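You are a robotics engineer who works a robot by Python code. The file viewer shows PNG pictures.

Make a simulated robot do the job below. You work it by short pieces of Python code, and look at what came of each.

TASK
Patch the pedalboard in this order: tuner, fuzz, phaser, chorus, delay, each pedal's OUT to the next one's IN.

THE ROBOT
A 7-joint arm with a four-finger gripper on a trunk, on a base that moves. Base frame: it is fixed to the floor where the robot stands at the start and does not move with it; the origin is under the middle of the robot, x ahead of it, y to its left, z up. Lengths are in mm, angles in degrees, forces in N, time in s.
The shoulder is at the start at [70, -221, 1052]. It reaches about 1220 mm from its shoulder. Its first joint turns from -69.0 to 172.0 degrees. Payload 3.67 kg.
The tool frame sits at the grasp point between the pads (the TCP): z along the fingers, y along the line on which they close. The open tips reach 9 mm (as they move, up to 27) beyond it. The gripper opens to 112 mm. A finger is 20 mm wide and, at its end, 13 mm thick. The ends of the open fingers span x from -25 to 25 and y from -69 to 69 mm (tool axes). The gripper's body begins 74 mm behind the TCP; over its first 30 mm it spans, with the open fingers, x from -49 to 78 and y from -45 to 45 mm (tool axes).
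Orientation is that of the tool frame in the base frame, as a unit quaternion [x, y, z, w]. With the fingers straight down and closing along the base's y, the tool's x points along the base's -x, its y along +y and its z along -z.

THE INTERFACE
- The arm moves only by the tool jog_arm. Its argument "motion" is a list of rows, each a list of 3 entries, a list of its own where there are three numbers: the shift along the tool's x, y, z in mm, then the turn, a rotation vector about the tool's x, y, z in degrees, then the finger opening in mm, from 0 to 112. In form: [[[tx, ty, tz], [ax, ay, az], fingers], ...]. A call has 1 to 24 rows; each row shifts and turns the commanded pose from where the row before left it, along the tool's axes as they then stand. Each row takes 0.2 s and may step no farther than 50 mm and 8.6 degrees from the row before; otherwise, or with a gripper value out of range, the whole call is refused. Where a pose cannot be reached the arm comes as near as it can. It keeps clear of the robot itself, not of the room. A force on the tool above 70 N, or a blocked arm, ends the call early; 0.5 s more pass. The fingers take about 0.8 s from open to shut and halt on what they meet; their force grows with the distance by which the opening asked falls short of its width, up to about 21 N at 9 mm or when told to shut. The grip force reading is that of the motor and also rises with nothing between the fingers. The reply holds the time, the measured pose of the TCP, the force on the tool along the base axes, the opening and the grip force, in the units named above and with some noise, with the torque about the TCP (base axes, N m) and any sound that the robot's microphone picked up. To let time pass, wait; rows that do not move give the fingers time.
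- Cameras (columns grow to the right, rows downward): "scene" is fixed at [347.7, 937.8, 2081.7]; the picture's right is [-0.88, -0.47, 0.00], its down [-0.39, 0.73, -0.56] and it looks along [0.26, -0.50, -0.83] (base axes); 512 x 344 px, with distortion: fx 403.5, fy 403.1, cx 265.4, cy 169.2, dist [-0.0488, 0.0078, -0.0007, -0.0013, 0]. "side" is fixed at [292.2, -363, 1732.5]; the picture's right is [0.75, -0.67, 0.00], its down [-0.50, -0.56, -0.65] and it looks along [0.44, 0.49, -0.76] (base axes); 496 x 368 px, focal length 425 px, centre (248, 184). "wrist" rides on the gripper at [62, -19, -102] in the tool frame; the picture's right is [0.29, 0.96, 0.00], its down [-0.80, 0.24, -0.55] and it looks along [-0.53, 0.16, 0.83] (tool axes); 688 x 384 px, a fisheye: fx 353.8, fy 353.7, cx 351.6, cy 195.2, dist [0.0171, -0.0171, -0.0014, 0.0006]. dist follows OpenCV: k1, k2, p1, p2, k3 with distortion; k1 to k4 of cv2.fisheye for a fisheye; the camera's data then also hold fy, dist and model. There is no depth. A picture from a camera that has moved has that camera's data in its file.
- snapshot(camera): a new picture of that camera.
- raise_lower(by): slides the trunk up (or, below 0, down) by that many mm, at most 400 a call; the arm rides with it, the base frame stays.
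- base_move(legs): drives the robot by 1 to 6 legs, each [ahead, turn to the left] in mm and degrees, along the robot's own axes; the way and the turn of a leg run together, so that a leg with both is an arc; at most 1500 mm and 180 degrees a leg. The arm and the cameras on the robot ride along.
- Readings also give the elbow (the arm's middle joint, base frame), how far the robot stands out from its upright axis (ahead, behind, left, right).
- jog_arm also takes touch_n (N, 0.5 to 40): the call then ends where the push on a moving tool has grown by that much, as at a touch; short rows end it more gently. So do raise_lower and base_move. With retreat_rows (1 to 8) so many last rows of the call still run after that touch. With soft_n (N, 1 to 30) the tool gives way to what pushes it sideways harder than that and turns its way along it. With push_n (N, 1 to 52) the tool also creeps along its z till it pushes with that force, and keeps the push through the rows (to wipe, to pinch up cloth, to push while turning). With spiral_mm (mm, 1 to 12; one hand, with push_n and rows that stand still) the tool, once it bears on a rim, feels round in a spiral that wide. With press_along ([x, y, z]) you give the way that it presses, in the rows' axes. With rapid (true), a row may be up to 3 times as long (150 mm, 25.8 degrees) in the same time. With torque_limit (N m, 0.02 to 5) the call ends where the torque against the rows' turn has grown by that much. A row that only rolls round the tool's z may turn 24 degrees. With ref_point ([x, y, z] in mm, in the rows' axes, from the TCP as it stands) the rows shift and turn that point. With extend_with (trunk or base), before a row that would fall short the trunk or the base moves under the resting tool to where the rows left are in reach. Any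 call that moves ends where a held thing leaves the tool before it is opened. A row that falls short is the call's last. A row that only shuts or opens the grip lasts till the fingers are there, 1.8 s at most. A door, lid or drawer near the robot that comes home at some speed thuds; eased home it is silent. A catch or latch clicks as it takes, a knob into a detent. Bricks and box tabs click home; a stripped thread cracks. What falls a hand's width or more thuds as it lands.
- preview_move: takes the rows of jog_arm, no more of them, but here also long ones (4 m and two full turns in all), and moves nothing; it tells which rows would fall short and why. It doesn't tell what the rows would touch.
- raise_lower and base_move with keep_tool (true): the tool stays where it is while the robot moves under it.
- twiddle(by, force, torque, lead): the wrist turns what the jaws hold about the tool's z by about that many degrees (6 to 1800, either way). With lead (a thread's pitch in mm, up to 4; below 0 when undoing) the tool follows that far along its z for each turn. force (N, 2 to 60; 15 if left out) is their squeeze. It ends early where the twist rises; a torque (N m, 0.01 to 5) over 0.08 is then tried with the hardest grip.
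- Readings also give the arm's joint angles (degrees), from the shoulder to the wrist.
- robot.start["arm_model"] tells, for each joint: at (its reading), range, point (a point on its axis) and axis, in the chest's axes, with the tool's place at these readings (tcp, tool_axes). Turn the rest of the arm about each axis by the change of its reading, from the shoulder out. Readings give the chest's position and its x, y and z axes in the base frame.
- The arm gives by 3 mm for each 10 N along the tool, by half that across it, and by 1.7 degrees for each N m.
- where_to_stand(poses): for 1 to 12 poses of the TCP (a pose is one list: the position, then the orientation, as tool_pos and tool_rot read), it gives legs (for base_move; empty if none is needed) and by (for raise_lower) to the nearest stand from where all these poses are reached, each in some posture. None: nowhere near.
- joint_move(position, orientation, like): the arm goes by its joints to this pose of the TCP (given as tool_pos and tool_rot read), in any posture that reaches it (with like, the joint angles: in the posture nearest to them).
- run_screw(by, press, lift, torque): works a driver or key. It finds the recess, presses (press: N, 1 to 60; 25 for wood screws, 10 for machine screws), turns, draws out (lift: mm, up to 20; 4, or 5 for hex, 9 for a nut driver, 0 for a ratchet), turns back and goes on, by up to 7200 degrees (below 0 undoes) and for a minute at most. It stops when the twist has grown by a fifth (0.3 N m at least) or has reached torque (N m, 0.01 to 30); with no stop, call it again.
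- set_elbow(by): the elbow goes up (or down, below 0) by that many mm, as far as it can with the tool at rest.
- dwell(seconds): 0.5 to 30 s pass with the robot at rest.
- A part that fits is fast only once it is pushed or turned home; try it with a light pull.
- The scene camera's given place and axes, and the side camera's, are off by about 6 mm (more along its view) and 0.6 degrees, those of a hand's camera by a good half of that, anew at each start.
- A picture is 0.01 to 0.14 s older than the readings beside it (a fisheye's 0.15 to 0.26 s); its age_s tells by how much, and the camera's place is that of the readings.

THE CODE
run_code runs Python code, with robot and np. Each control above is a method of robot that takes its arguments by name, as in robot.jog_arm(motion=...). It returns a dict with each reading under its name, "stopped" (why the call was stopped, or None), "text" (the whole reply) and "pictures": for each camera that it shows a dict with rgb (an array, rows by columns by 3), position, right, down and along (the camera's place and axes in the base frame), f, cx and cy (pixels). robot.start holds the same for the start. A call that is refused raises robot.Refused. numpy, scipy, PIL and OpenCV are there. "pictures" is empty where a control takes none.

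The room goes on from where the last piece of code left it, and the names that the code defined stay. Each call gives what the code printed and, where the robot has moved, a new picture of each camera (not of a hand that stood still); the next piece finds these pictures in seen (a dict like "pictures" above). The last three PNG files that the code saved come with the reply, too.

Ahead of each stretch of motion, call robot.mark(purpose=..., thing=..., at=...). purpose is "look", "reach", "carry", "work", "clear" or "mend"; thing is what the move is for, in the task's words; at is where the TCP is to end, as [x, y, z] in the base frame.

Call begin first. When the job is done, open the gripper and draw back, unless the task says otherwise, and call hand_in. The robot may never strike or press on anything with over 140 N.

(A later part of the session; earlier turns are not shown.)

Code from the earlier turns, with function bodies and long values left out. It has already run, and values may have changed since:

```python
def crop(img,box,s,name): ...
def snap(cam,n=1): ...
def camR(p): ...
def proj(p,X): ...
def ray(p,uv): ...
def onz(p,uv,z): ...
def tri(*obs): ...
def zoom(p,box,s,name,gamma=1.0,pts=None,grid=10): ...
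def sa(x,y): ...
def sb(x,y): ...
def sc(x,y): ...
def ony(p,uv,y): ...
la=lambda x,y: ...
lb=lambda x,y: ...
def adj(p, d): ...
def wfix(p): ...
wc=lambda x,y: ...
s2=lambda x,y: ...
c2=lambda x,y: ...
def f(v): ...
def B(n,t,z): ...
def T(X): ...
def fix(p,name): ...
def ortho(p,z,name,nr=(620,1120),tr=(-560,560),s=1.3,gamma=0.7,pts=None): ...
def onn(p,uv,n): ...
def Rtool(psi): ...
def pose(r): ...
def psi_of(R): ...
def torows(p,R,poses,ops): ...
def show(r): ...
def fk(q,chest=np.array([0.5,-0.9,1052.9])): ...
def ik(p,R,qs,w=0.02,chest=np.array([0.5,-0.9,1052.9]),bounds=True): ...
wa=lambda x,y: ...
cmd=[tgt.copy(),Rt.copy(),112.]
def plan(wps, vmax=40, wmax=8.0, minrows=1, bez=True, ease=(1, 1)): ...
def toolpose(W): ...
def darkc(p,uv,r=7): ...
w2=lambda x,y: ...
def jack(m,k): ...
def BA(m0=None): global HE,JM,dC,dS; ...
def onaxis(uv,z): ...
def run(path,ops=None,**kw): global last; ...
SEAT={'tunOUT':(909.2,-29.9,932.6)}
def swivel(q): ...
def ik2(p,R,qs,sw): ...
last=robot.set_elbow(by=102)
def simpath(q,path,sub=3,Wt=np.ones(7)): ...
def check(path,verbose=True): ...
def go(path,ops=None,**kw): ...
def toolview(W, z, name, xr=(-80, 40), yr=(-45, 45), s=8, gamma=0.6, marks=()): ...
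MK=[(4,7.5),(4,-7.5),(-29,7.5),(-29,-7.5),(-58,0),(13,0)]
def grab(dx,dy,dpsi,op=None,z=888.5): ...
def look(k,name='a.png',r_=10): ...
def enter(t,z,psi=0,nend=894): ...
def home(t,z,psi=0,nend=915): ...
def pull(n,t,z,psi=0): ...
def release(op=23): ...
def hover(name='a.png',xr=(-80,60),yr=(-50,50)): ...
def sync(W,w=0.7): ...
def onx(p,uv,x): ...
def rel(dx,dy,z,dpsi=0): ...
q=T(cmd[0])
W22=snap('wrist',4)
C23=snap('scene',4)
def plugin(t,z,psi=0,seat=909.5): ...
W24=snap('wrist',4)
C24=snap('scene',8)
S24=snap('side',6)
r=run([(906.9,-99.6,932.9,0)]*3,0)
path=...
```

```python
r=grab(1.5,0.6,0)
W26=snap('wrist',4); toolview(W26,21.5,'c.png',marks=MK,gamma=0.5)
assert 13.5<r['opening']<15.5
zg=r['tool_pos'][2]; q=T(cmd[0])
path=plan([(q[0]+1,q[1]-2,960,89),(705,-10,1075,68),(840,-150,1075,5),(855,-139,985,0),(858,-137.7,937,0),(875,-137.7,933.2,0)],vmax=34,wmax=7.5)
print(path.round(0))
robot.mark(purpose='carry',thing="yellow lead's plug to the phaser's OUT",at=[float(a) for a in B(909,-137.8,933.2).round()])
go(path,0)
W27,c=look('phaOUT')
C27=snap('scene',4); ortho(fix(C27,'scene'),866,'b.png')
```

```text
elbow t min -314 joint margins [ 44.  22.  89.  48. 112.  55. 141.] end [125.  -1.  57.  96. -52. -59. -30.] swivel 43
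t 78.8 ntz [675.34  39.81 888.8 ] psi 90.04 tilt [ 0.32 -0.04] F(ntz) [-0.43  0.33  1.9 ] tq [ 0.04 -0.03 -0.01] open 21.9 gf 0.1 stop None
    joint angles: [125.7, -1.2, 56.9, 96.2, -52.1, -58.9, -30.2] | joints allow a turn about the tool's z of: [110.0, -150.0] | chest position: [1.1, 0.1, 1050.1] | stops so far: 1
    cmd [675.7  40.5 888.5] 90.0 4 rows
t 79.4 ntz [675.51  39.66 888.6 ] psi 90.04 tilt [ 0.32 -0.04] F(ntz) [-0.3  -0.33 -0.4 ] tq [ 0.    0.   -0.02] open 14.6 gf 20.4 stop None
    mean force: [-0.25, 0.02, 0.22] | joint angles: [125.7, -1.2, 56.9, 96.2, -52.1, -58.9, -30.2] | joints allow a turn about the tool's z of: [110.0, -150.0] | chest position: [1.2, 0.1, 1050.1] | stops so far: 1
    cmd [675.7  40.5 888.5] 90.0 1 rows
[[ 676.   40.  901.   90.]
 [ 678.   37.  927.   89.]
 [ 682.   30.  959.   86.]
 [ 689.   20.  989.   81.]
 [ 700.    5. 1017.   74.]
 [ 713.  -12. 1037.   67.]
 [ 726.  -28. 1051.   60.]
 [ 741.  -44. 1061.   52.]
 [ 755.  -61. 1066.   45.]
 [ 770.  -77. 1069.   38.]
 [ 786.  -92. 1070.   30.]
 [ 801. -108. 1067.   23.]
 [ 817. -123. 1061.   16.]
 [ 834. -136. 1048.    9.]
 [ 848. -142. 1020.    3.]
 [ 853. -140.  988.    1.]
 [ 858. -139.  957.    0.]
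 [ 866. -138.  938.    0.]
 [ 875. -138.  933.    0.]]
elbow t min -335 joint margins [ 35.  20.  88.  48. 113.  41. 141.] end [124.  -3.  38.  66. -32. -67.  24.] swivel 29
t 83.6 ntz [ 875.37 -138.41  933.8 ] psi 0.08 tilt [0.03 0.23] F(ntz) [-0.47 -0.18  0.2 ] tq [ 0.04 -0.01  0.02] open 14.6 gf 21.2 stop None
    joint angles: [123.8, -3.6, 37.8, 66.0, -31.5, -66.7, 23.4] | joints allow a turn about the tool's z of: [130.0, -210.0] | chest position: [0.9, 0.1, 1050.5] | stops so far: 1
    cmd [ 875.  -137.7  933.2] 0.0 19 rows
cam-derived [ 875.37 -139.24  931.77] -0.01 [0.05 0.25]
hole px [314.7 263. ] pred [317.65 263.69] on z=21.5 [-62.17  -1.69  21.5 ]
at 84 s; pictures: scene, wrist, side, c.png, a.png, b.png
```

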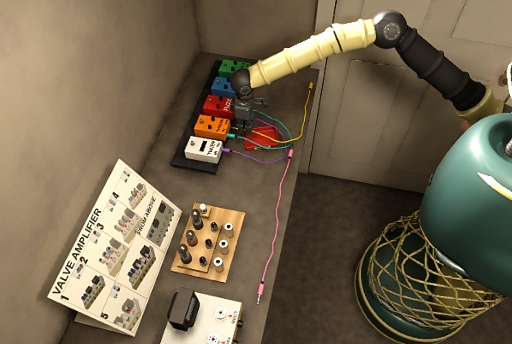

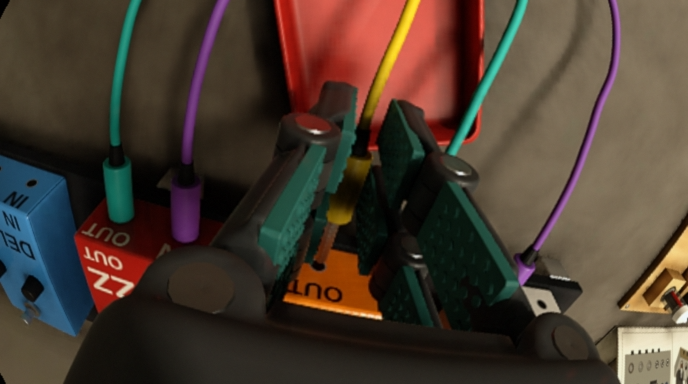

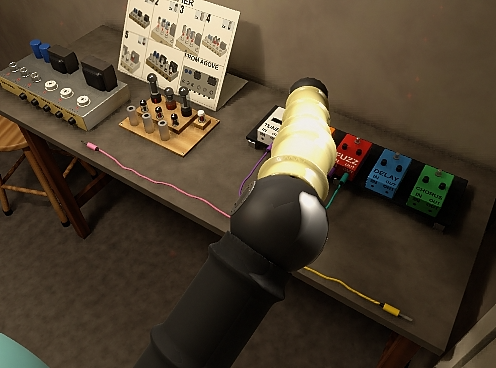

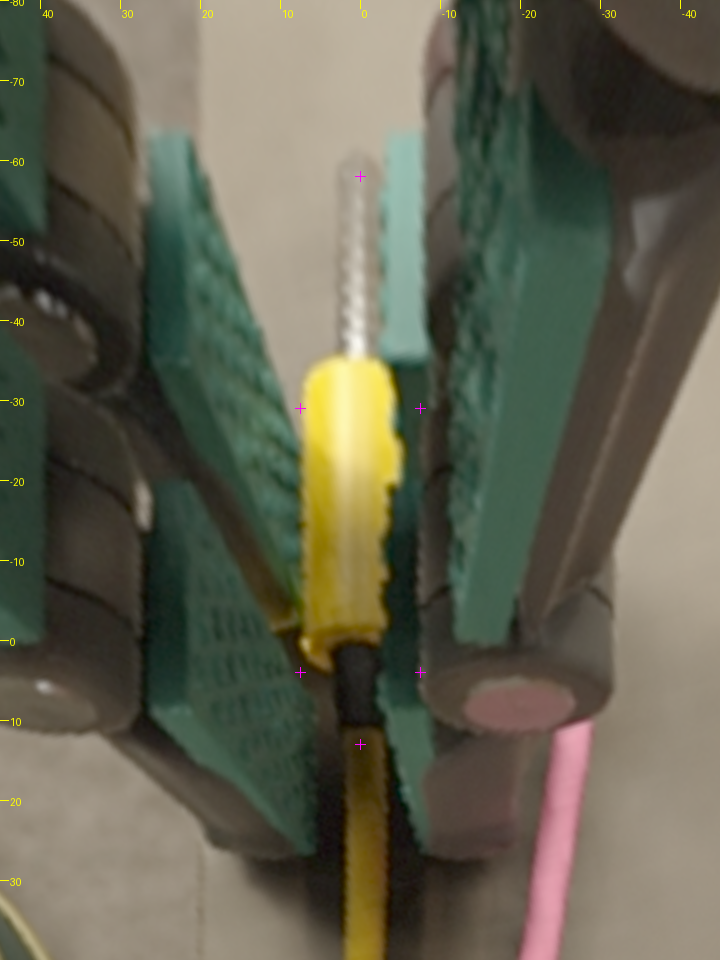

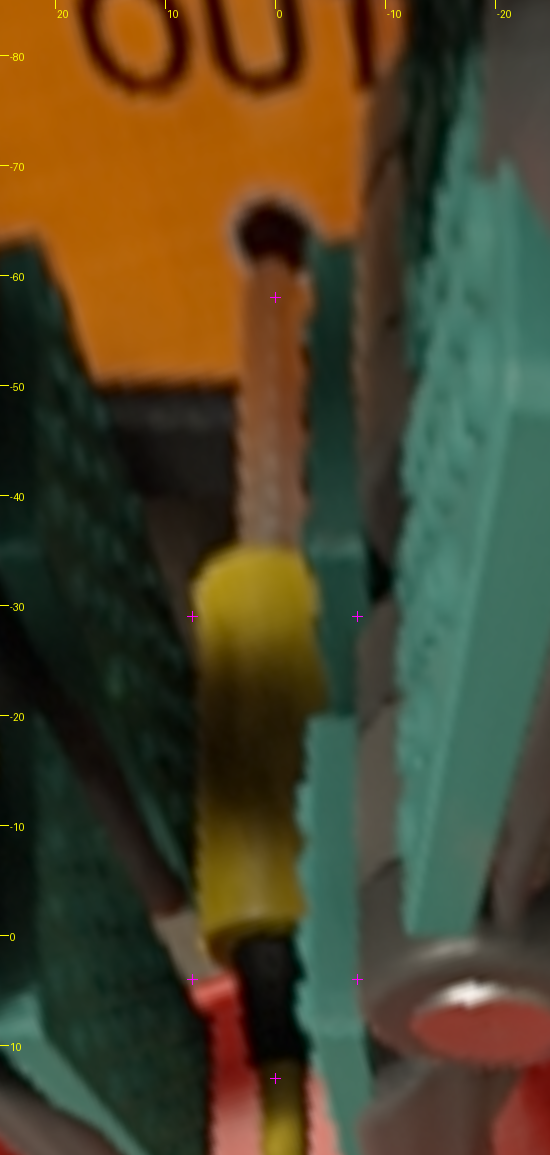

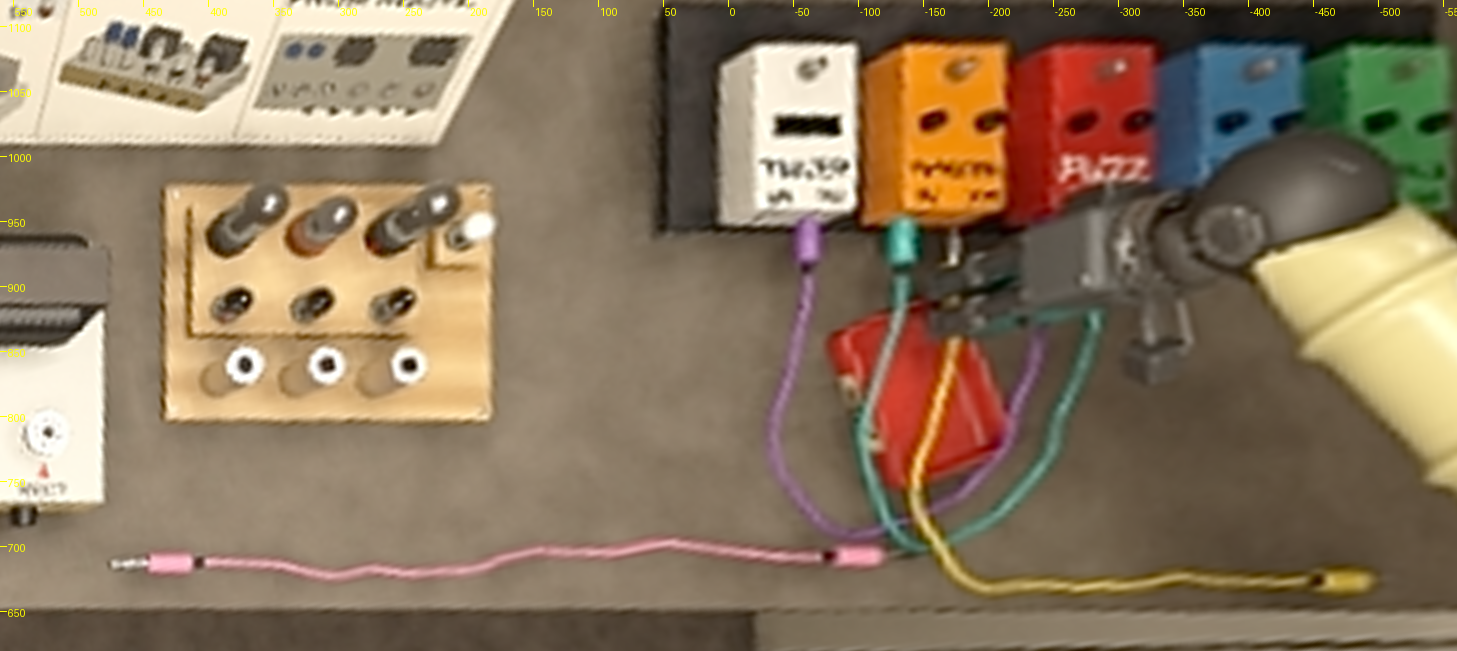

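```python
robot.mark(purpose='work',thing="yellow plug into the phaser's OUT",at=[float(a) for a in B(908,-137.6,933.4).round()])
def plugin(t,z,psi=0,seat=909.5):
    n0=T(cmd[0])[0]; nend=seat-19
    ns=[n0+1.5]+list(np.arange(n0+3.3,nend-2.5,2.2))+[nend]
    r=go([(n,t,z,psi) for n in ns],0,touch_n=8)
    if T(r['tool_pos'])[0]<seat-23: print('NOT ENTERED'); return r
    r=home(t,z,psi,nend=seat+5)
    if 'snap' in r['text']:
        # force-free commanded n from the push, then 1.8 mm back
        n_free=T(cmd[0])[0]+T(r['contact_force'])[0]/3.3
        r=pull(n_free-2.0,t,z,psi)
    else: print('NO SNAP')
    return r
r=plugin(-137.6,933.4,seat=908)
W28=snap('wrist',4); toolview(W28,21.5,'a.png',xr=(-85,20),yr=(-25,25),s=9,marks=MK,gamma=0.55)
C28=snap('scene',8); S28=snap('side',6); ortho(fix(C28,'scene'),867,'b.png',nr=(640,800),tr=(-540,-60),s=3); ortho(fix(S28,'side'),867,'c.png',nr=(640,800),tr=(-540,-60),s=3)
```

```text
elbow t min -300 joint margins [ 46.  19. 109.  61. 132.  47. 149.] end [122.  -4.  38.  63. -31. -68.  22.] swivel 29
t 85.2 ntz [ 887.98 -137.95  932.4 ] psi 0.09 tilt [-0.2   0.26] F(ntz) [-1.54 -0.29 -2.7 ] tq [0.01 0.14 0.  ] open 14.6 gf 21.2 stop None
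    joint angles: [122.3, -4.5, 37.7, 62.5, -31.1, -68.4, 22.3] | joints allow a turn about the tool's z of: [140.0, -210.0] | chest position: [1.0, 0.1, 1050.5] | stops so far: 1
    cmd [ 889.  -137.6  933.4] 0.0 6 rows
t 87.0 ntz [ 908.98 -138.32  934.2 ] psi 0.20 tilt [-0.55  0.19] F(ntz) [-16.03   1.03  -1.3 ] tq [0.02 0.33 0.03] open 14.6 gf 20.7 stop None
    joint angles: [119.7, -5.7, 38.3, 56.6, -31.5, -71.6, 20.8] | joints allow a turn about the tool's z of: [160.0, -200.0] | chest position: [-0.2, -0.3, 1049.4] | heard: snap | stops so far: 1
    cmd [ 913.  -137.6  933.4] 0.0 8 rows
t 87.9 ntz [ 908.67 -138.33  933.7 ] psi 0.08 tilt [0.16 0.32] F(ntz) [ 4.86  1.73 -2.  ] tq [0.01 0.04 0.01] open 14.6 gf 20.2 stop None
    mean force: [4.5, 2.11, -2.85] | joint angles: [120.3, -5.4, 38.2, 57.9, -31.7, -70.3, 21.2] | joints allow a turn about the tool's z of: [150.0, -200.0] | chest position: [-0.0, 0.2, 1049.5] | stops so far: 1
    cmd [ 906.14 -137.6   933.4 ] 0.0 4 rows
at 88 s; pictures: scene, wrist, side, a.png, b.png, c.png
```

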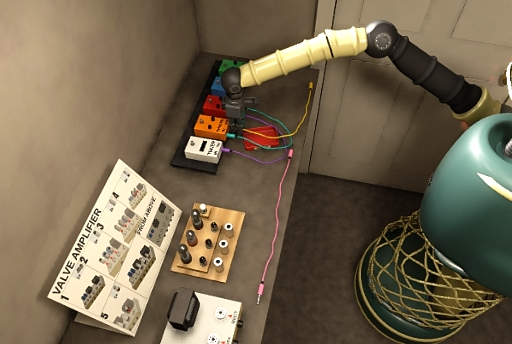

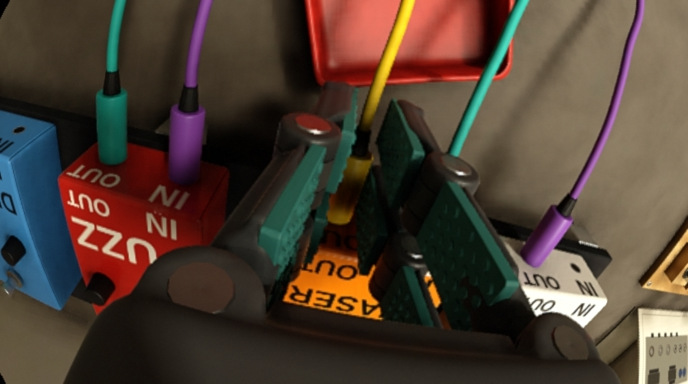

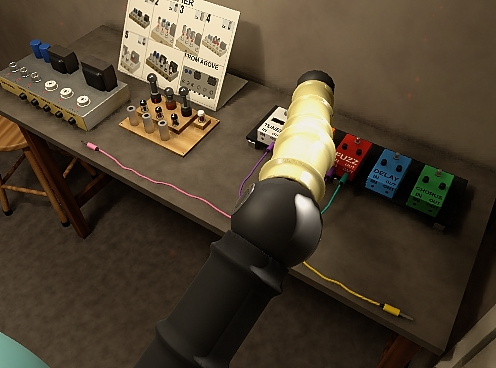

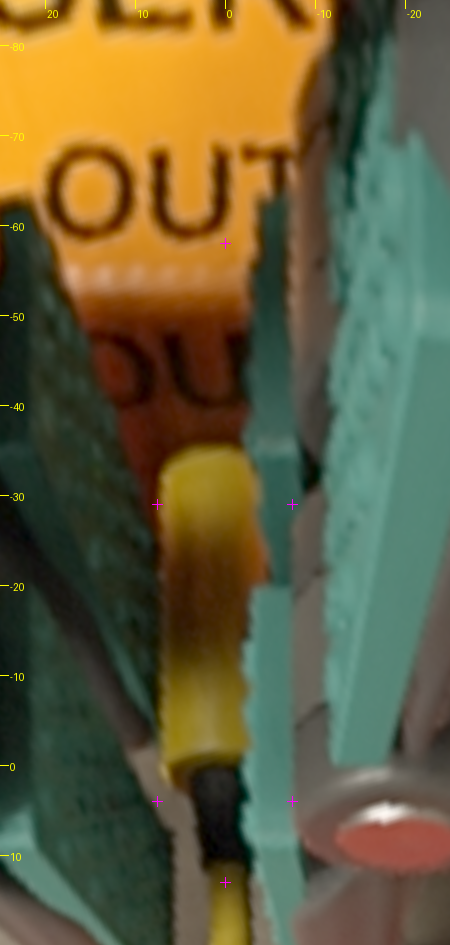

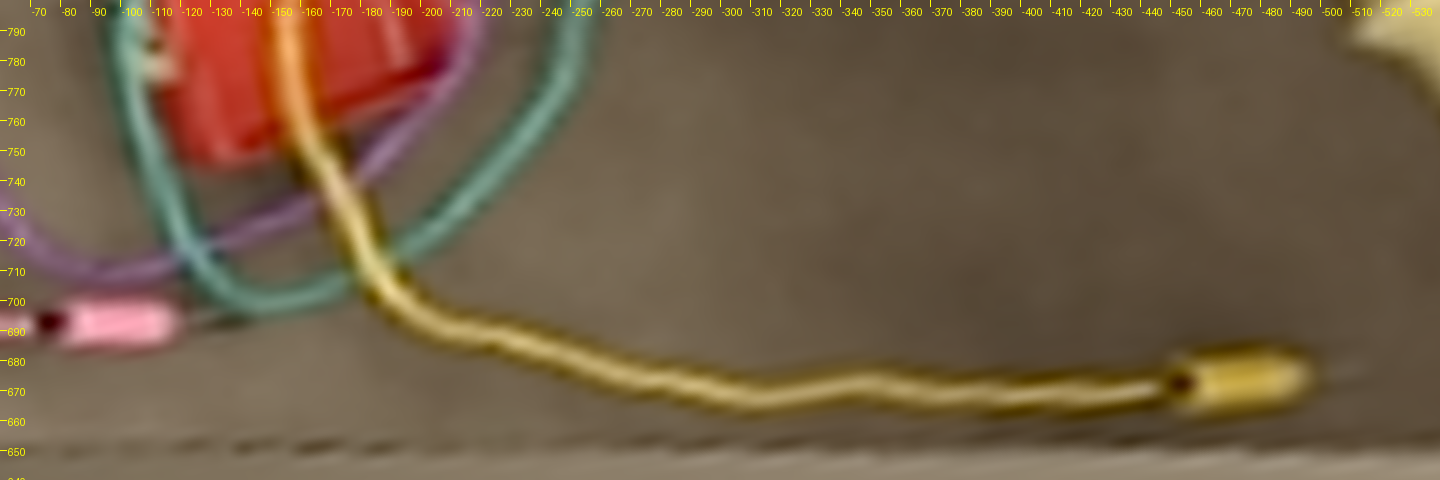

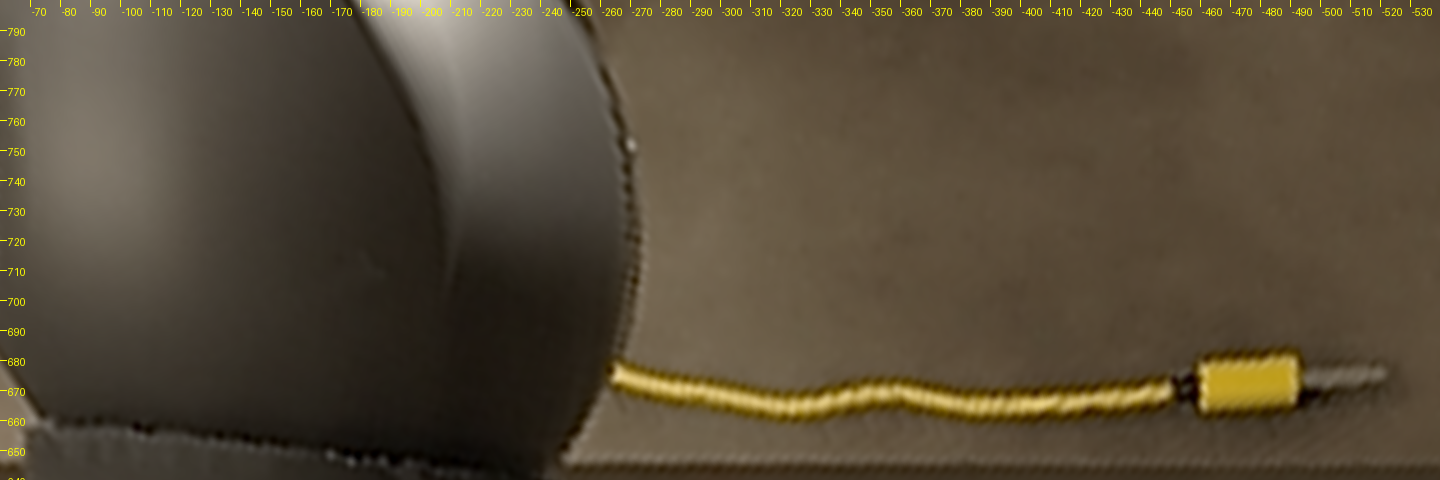

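```python
SEAT['phaOUT']=(908.7,-138.3,933.3)
path=plan([(906,-137.6,975,0),(870,-170,1010,-8),(710,-385,1005,-70),(672.6,-462,965,-86),(672.6,-462,912,-86)],vmax=42,wmax=7.5)
o=check(path)
robot.mark(purpose='clear',thing="yellow plug in the phaser's OUT",at=[float(a) for a in B(903,-138,965).round()])
run([(907.5,-137.6,933.2,0)],23)
path=plan([(906,-137.6,975,0),(870,-170,1010,-8),(710,-385,1005,-70),(672.6,-462,965,-86),(672.6,-462,912,-86)],vmax=42,wmax=7.5)
robot.mark(purpose='reach',thing="yellow lead's second plug",at=[float(a) for a in B(672.6,-462,888.5).round()])
go(path,23); print(T(last['elbow']))
W29=hover()
```

```text
elbow t min -425 joint margins [ 24.  18. 109.  46. 133.  43.  90.] end [143.  12.   7.  98. -20. -47.  82.] swivel 14
t 88.7 ntz [ 908.42 -138.47  934.2 ] psi 0.08 tilt [0.16 0.32] F(ntz) [ 0.21 -0.37 -0.1 ] tq [-0.    0.02  0.01] open 22.6 gf 0.1 stop None
    joint angles: [120.3, -5.4, 38.2, 57.7, -31.6, -70.5, 21.1] | joints allow a turn about the tool's z of: [150.0, -200.0] | chest position: [-0.4, 0.6, 1049.8] | stops so far: 1
    cmd [ 907.5 -137.6  933.2] 0.0 1 rows
elbow t min -425 joint margins [ 24.  18. 109.  46. 133.  43.  90.] end [143.  12.   7.  98. -20. -47.  82.] swivel 14
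t 92.4 ntz [ 672.69 -463.    910.9 ] psi -85.79 tilt [0.18 0.14] F(ntz) [-0.52 -0.37 -0.1 ] tq [-0.04  0.   -0.01] open 23.2 gf 0.0 stop None
    joint angles: [143.0, 12.3, 7.3, 98.3, -19.4, -47.0, 81.8] | joints allow a turn about the tool's z of: [130.0, -290.0] | chest position: [-0.1, 0.7, 1050.6] | stops so far: 1
    cmd [ 672.6 -462.   912. ] -86.0 16 rows
[ 299.88 -425.22 1435.  ]
cam-derived [ 673.07 -463.    911.82] -85.83 [0.05 0.24]
at 92 s; pictures: scene, wrist, side, a.png
```

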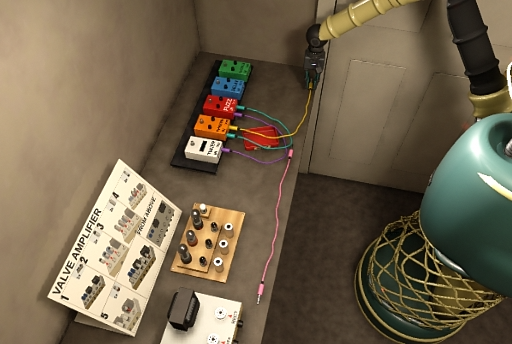

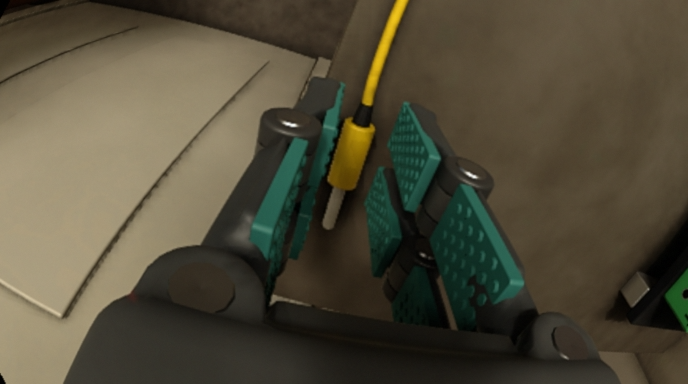

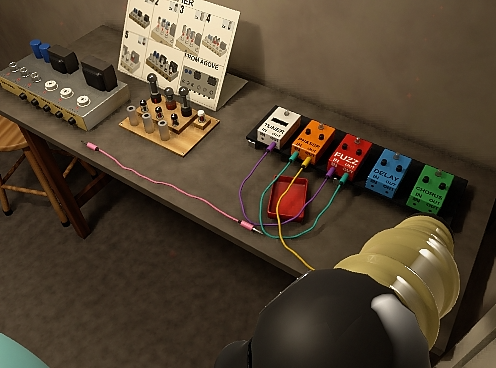

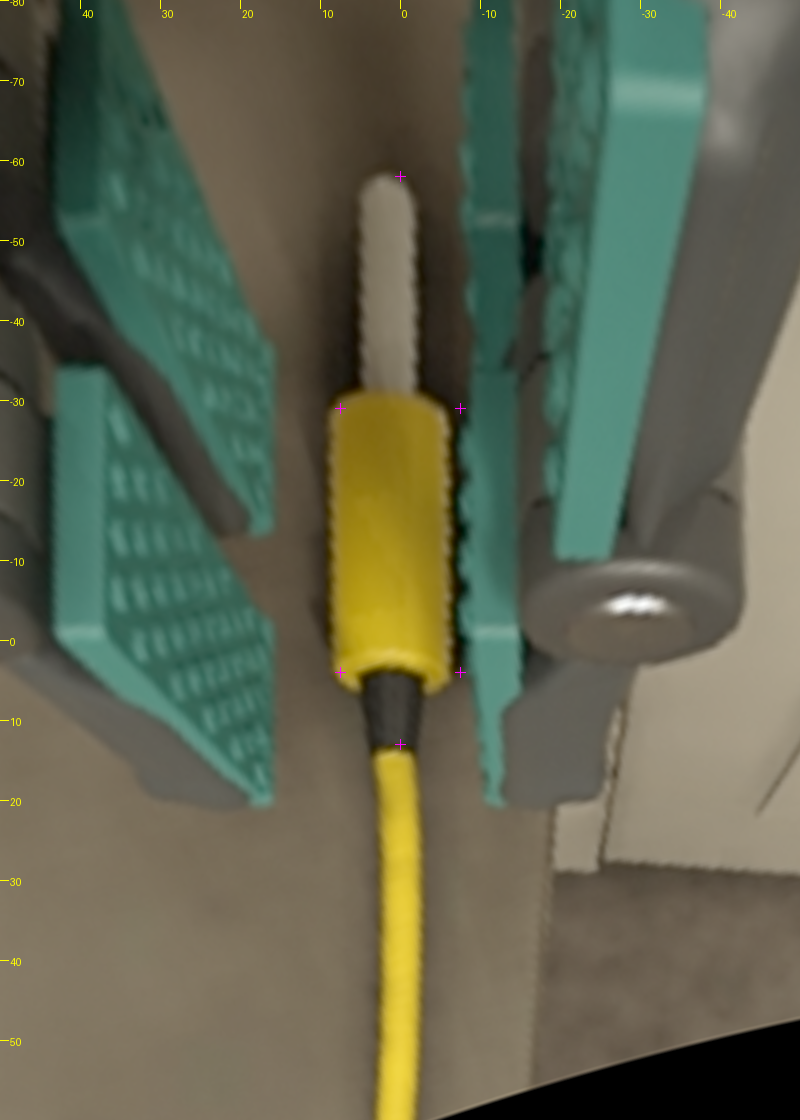

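```python
r=grab(0.8,1.0,0.6)
W30=snap('wrist',4); toolview(W30,21.5,'c.png',marks=MK,gamma=0.5)
assert 13.5<r['opening']<15.5
zg=r['tool_pos'][2]; q=T(cmd[0])
path=plan([(q[0]+1,q[1]+1,945,-84),(730,-450,990,-55),(835,-428,985,-8),(856,-424,936,0),(874.5,-424,933.2,0)],vmax=30,wmax=7.2)
print(path.round(0))
robot.mark(purpose='carry',thing="yellow lead's plug to the chorus's IN",at=[float(a) for a in B(909,-424.2,933.2).round()])
go(path,0)
W31,c=look('choIN')
C31=snap('scene',4); ortho(fix(C31,'scene'),866,'b.png')
```

```text
elbow t min -427 joint margins [ 28.  35. 140.  45. 144.  69.  90.] end [141.  12.   7.  99. -20. -45.  82.] swivel 14
t 93.9 ntz [ 673.67 -462.14  888.1 ] psi -85.28 tilt [0.03 0.32] F(ntz) [-0.87  0.25 -1.2 ] tq [ 0.02 -0.02  0.01] open 23.2 gf 0.1 stop None
    joint angles: [141.3, 12.4, 7.4, 98.6, -20.1, -45.0, 82.0] | joints allow a turn about the tool's z of: [130.0, -280.0] | chest position: [-0.0, 0.9, 1050.6] | stops so far: 1
    cmd [ 673.54 -461.13  888.5 ] -85.4 4 rows
t 94.5 ntz [ 673.75 -462.58  888.  ] psi -85.28 tilt [0.03 0.32] F(ntz) [-1.17 -0.08  0.3 ] tq [ 0.01 -0.01  0.01] open 14.5 gf 20.9 stop None
    mean force: [-0.07, -0.1, 0.33] | joint angles: [141.3, 12.4, 7.4, 98.6, -20.1, -45.0, 81.9] | joints allow a turn about the tool's z of: [130.0, -280.0] | chest position: [0.1, 0.6, 1050.6] | stops so far: 1
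    cmd [ 673.54 -461.13  888.5 ] -85.4 1 rows
[[ 674. -461.  899.  -85.]
 [ 678. -460.  921.  -83.]
 [ 689. -458.  946.  -77.]
 [ 702. -455.  961.  -70.]
 [ 716. -452.  970.  -63.]
 [ 730. -450.  977.  -56.]
 [ 744. -447.  981.  -50.]
 [ 758. -444.  984.  -43.]
 [ 773. -441.  985.  -36.]
 [ 788. -438.  984.  -29.]
 [ 803. -435.  981.  -22.]
 [ 819. -431.  976.  -15.]
 [ 835. -428.  965.   -9.]
 [ 852. -425.  947.   -3.]
 [ 866. -424.  936.   -0.]
 [ 874. -424.  933.    0.]]
elbow t min -463 joint margins [ 26.  35. 115.  46. 127.  45.  90.] end [121.  13.  32.  62. -36. -70.   6.] swivel 34
t 98.2 ntz [ 875.45 -423.96  932.7 ] psi 0.20 tilt [ 0.1  -0.13] F(ntz) [-0.45  0.23 -0.3 ] tq [0.   0.01 0.04] open 14.5 gf 20.6 stop None
    joint angles: [121.7, 13.0, 32.0, 62.1, -36.1, -69.9, 5.9] | joints allow a turn about the tool's z of: [200.0, -190.0] | chest position: [0.1, -1.1, 1050.6] | stops so far: 1
    cmd [ 874.5 -424.   933.2] 0.0 16 rows
cam-derived [ 874.16 -424.33  932.15] -0.02 [0.08 0.07]
hole px [318.2 265.6] pred [314.65 263.56] on z=21.5 [-63.48   0.37  21.5 ]
at 98 s; pictures: scene, wrist, side, c.png, a.png, b.png
```

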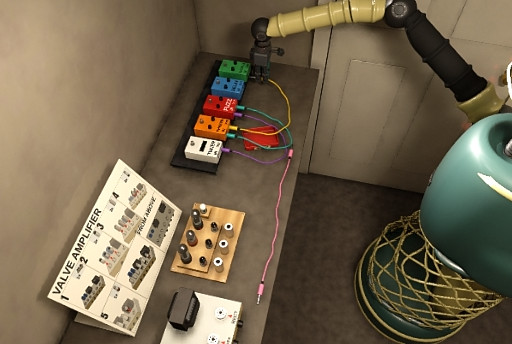

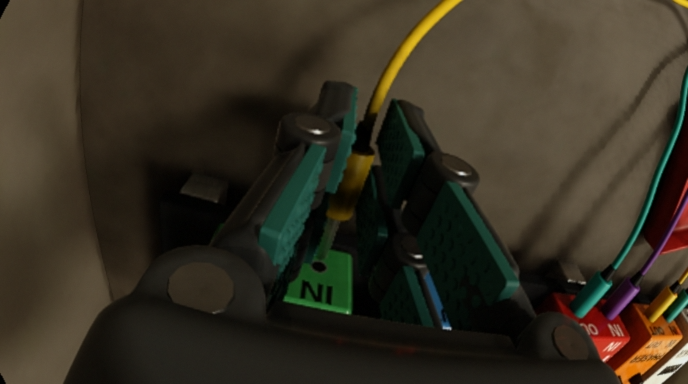

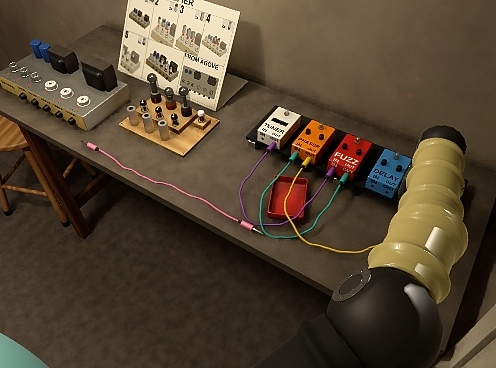

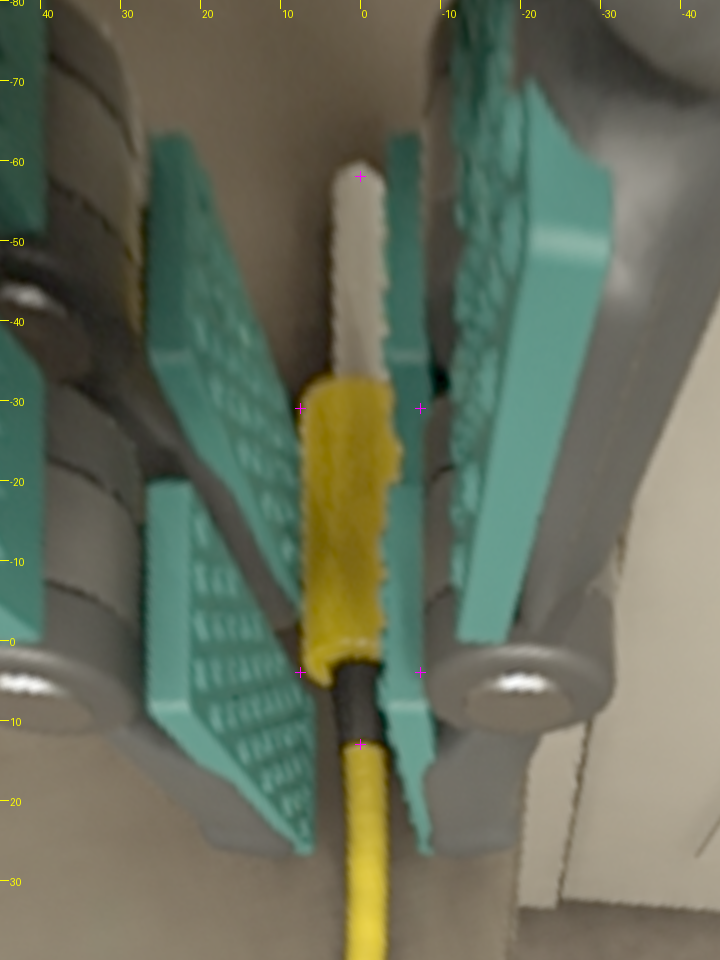

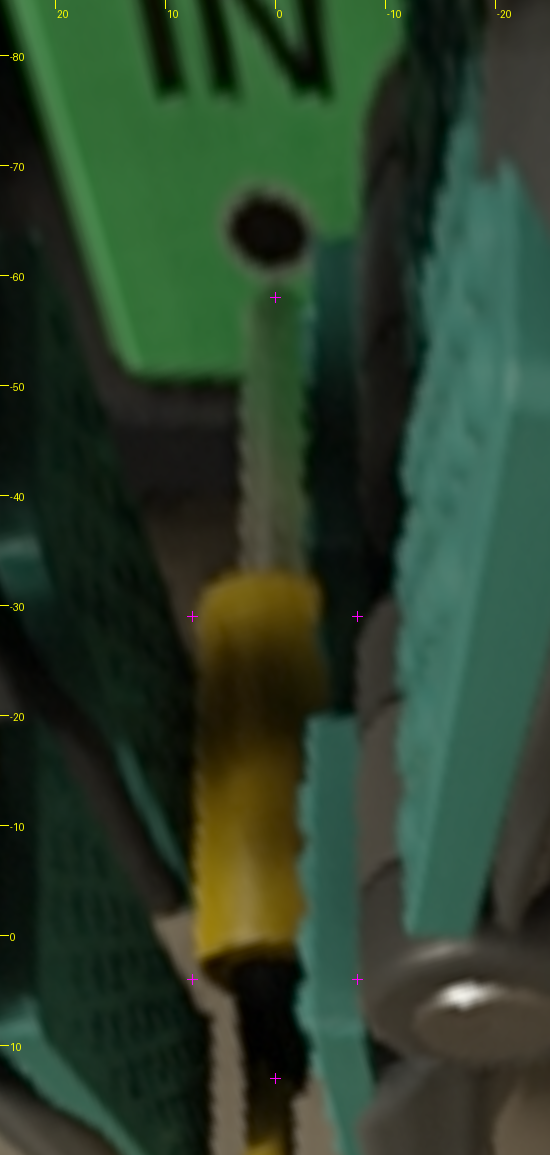

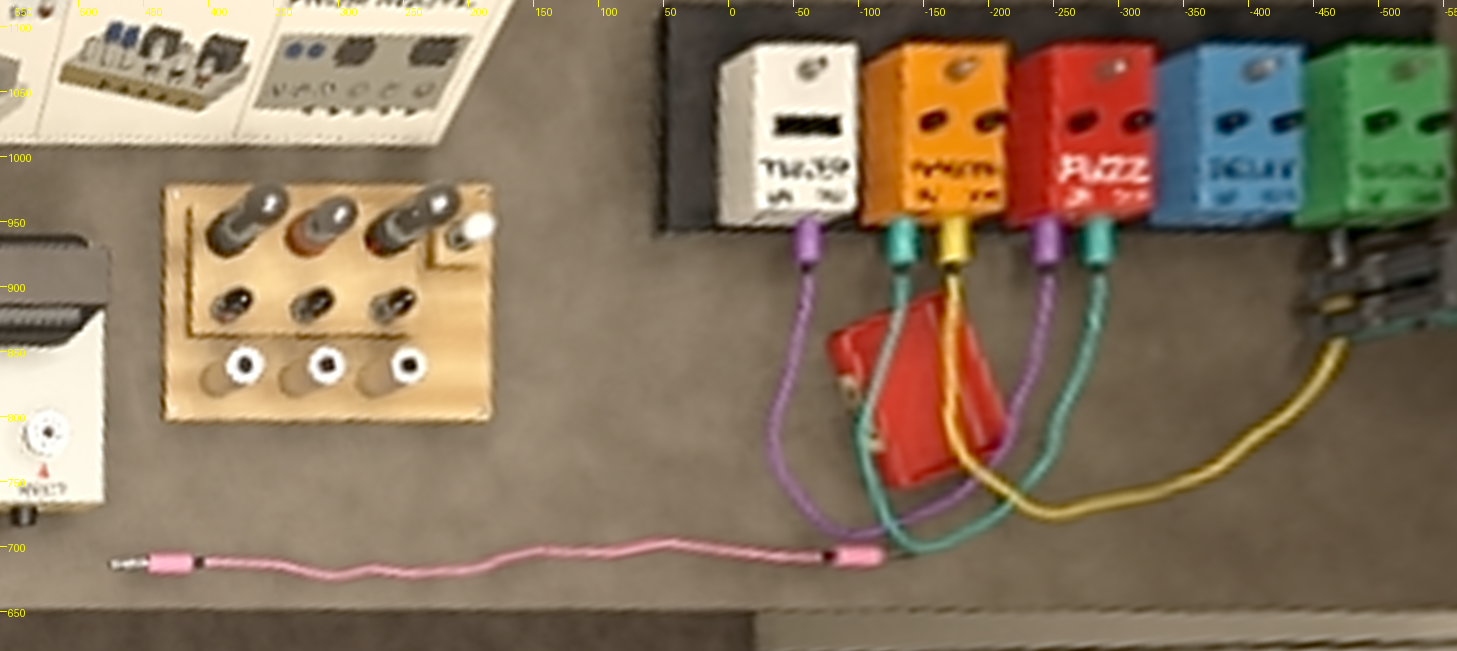

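```python
robot.mark(purpose='work',thing="yellow plug into the chorus's IN",at=[float(a) for a in B(909.5,-423.5,933).round()])
r=plugin(-423.5,933.2,seat=909.5)
W32=snap('wrist',4); toolview(W32,21.5,'a.png',xr=(-85,20),yr=(-25,25),s=9,marks=MK,gamma=0.55)
C32=snap('scene',8); S32=snap('side',8); ortho(fix(C32,'scene'),867,'b.png',nr=(640,780),tr=(-220,0),s=6); ortho(fix(S32,'side'),867,'c.png',nr=(640,780),tr=(-220,0),s=6)
```

```text
elbow t min -449 joint margins [ 49.  35. 115.  56. 128.  44. 166.] end [120.  12.  32.  58. -36. -71.   5.] swivel 34
t 100.0 ntz [ 890.57 -424.52  932.8 ] psi 0.20 tilt [-0.21  0.14] F(ntz) [-1.69  1.   -1.6 ] tq [0.04 0.09 0.01] open 14.5 gf 21.2 stop None
    joint angles: [119.8, 11.7, 32.4, 57.8, -35.3, -71.8, 4.6] | joints allow a turn about the tool's z of: [200.0, -190.0] | chest position: [0.2, -1.1, 1050.6] | stops so far: 1
    cmd [ 890.5 -423.5  933.2] 0.0 7 rows
t 101.9 ntz [ 911.11 -424.34  933.3 ] psi 0.20 tilt [-0.68  0.09] F(ntz) [-13.42   2.16  -1.9 ] tq [0.04 0.32 0.1 ] open 14.5 gf 20.7 stop None
    joint angles: [117.0, 9.7, 32.7, 51.3, -34.5, -74.8, 2.7] | joints allow a turn about the tool's z of: [190.0, -180.0] | chest position: [-1.2, -1.7, 1049.5] | heard: snap | stops so far: 1
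    cmd [ 914.5 -423.5  933.2] 0.0 8 rows
t 102.8 ntz [ 910.35 -424.44  932.7 ] psi 0.08 tilt [0. 0.] F(ntz) [ 5.32  0.77 -2.2 ] tq [0.02 0.04 0.03] open 14.5 gf 20.8 stop None
    mean force: [3.93, 2.5, -1.83] | joint angles: [117.6, 10.1, 32.6, 52.6, -34.6, -73.6, 3.1] | joints allow a turn about the tool's z of: [190.0, -180.0] | chest position: [0.2, -0.6, 1050.3] | stops so far: 1
    cmd [ 908.43 -423.5   933.2 ] 0.0 4 rows
at 103 s; pictures: scene, wrist, side, a.png, b.png, c.png
```

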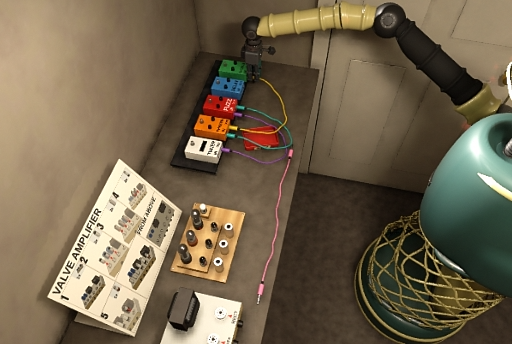

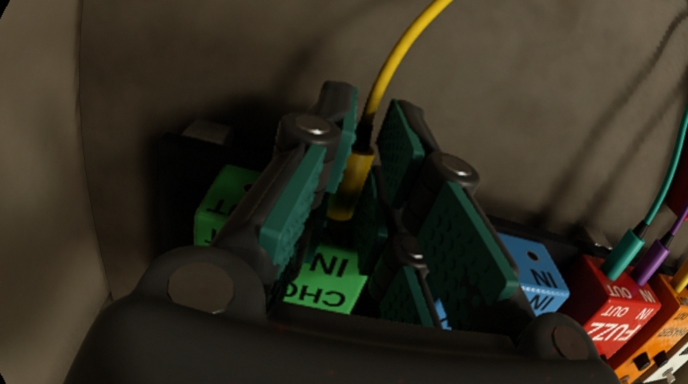

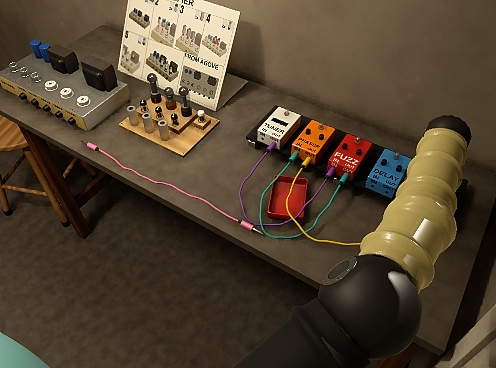

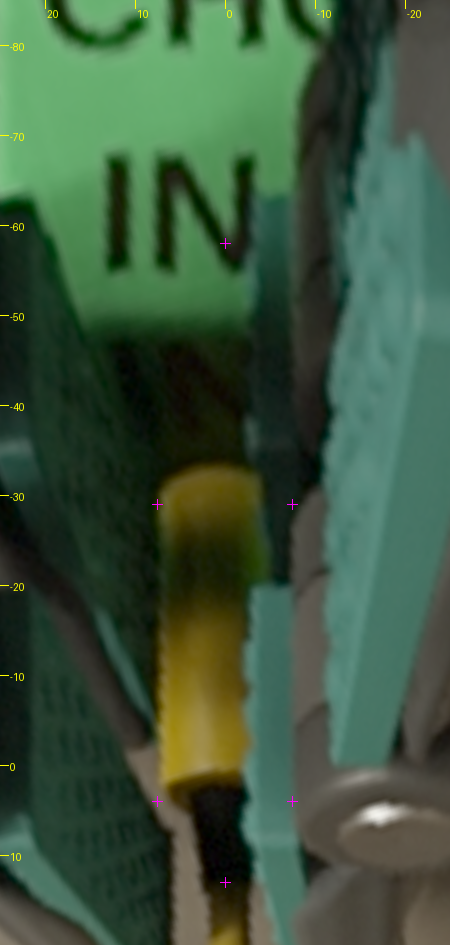

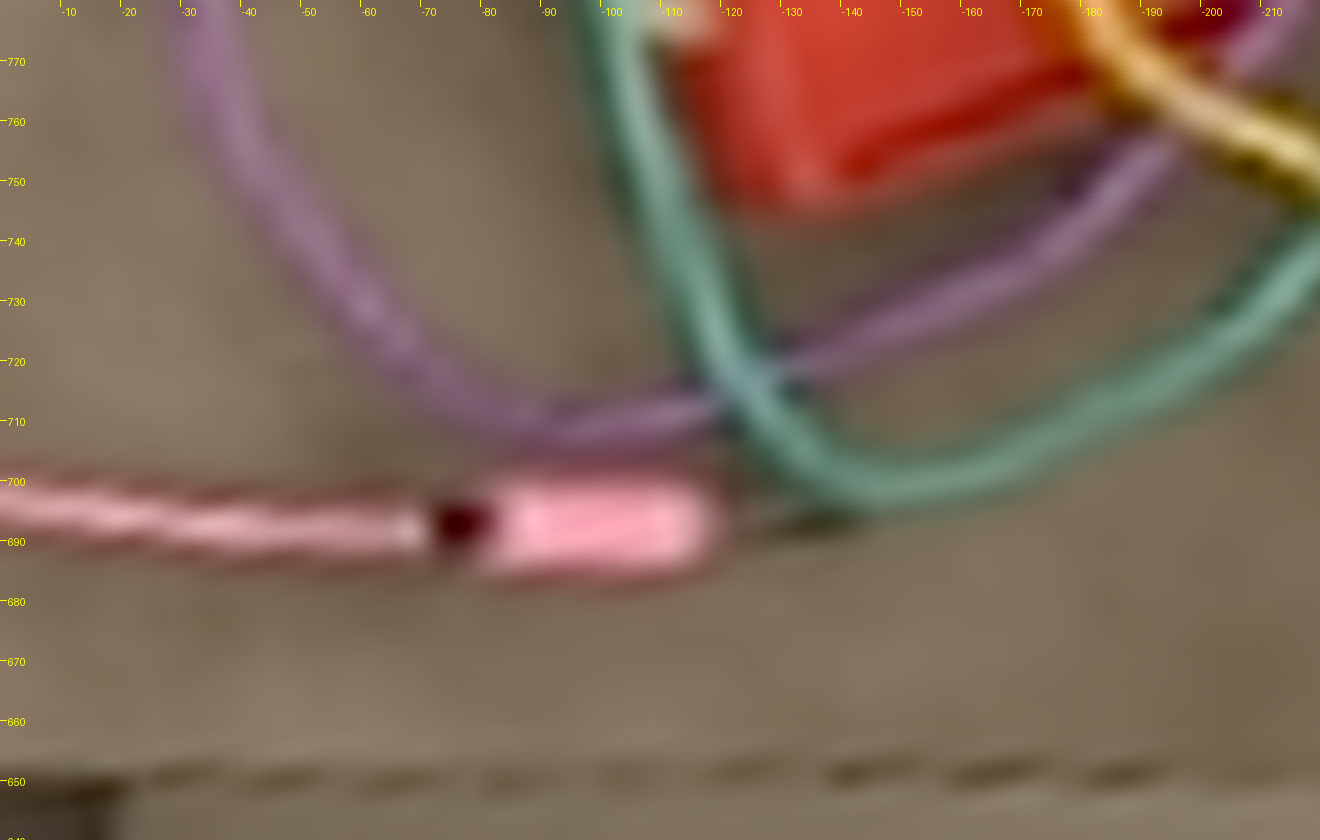

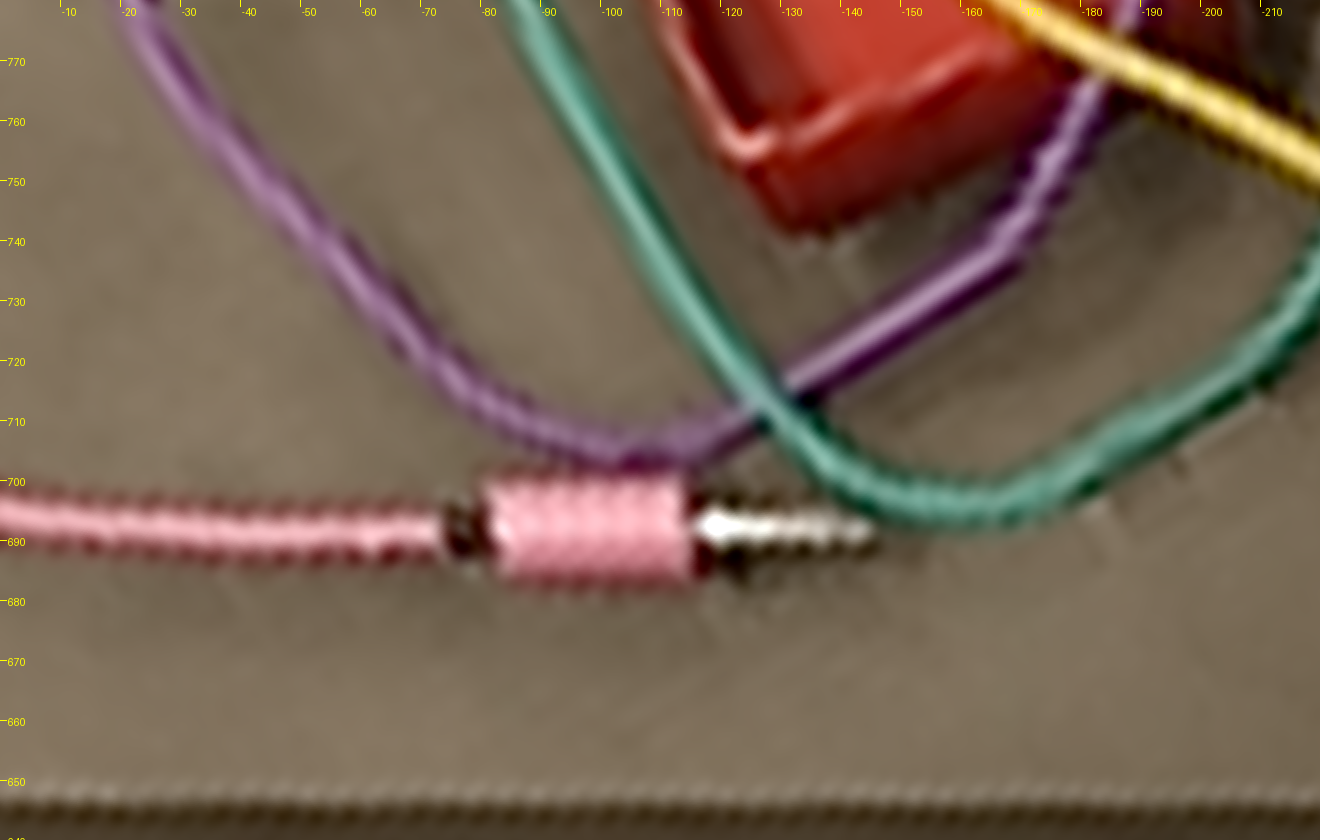

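```python
SEAT['choIN']=(910.3,-424.3,932.6)
robot.mark(purpose='clear',thing="yellow plug in the chorus's IN",at=[float(a) for a in B(903,-424,965).round()])
run([(909.3,-423.5,933,0)],22)
path=plan([(908,-423.5,975,0),(870,-390,1010,-10),(720,-150,1005,-72),(692,-85,965,-90),(692,-85,912,-90)],vmax=42,wmax=7.5)
robot.mark(purpose='reach',thing="pink lead's first plug",at=[float(a) for a in B(683,-85,888.5).round()])
go(path,22)
W33=hover()
```

```text
t 104.9 ntz [ 908.82 -422.86  933.5 ] psi 0.08 tilt [0.02 0.11] F(ntz) [0.62 0.34 0.5 ] tq [-0.02 -0.    0.  ] open 22.2 gf 0.1 stop None
    joint angles: [117.6, 10.1, 32.6, 52.5, -34.5, -73.7, 3.0] | joints allow a turn about the tool's z of: [190.0, -180.0] | chest position: [-0.3, -0.7, 1050.3] | stops so far: 1
    cmd [ 909.3 -423.5  933. ] 0.0 1 rows
elbow t min -429 joint margins [ 22.   8. 114.  45. 130.  40.  68.] end [146. -15.  24.  99.  -3. -45. 104.] swivel 2
t 108.5 ntz [693.18 -86.3  911.1 ] psi -90.05 tilt [-0.11 -0.23] F(ntz) [-0.15 -0.16  0.2 ] tq [ 0.01  0.02 -0.01] open 22.2 gf 0.1 stop None
    joint angles: [145.7, -13.4, 25.8, 98.7, -6.3, -45.2, 107.2] | joints allow a turn about the tool's z of: [0.0, -320.0] | chest position: [-0.1, -1.0, 1050.1] | stops so far: 1
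    cmd [692. -85. 912.] -90.0 16 rows
cam-derived [693.33 -86.5  909.99] -90.18 [ 0.01 -0.23]
at 108 s; pictures: scene, wrist, side, a.png
```

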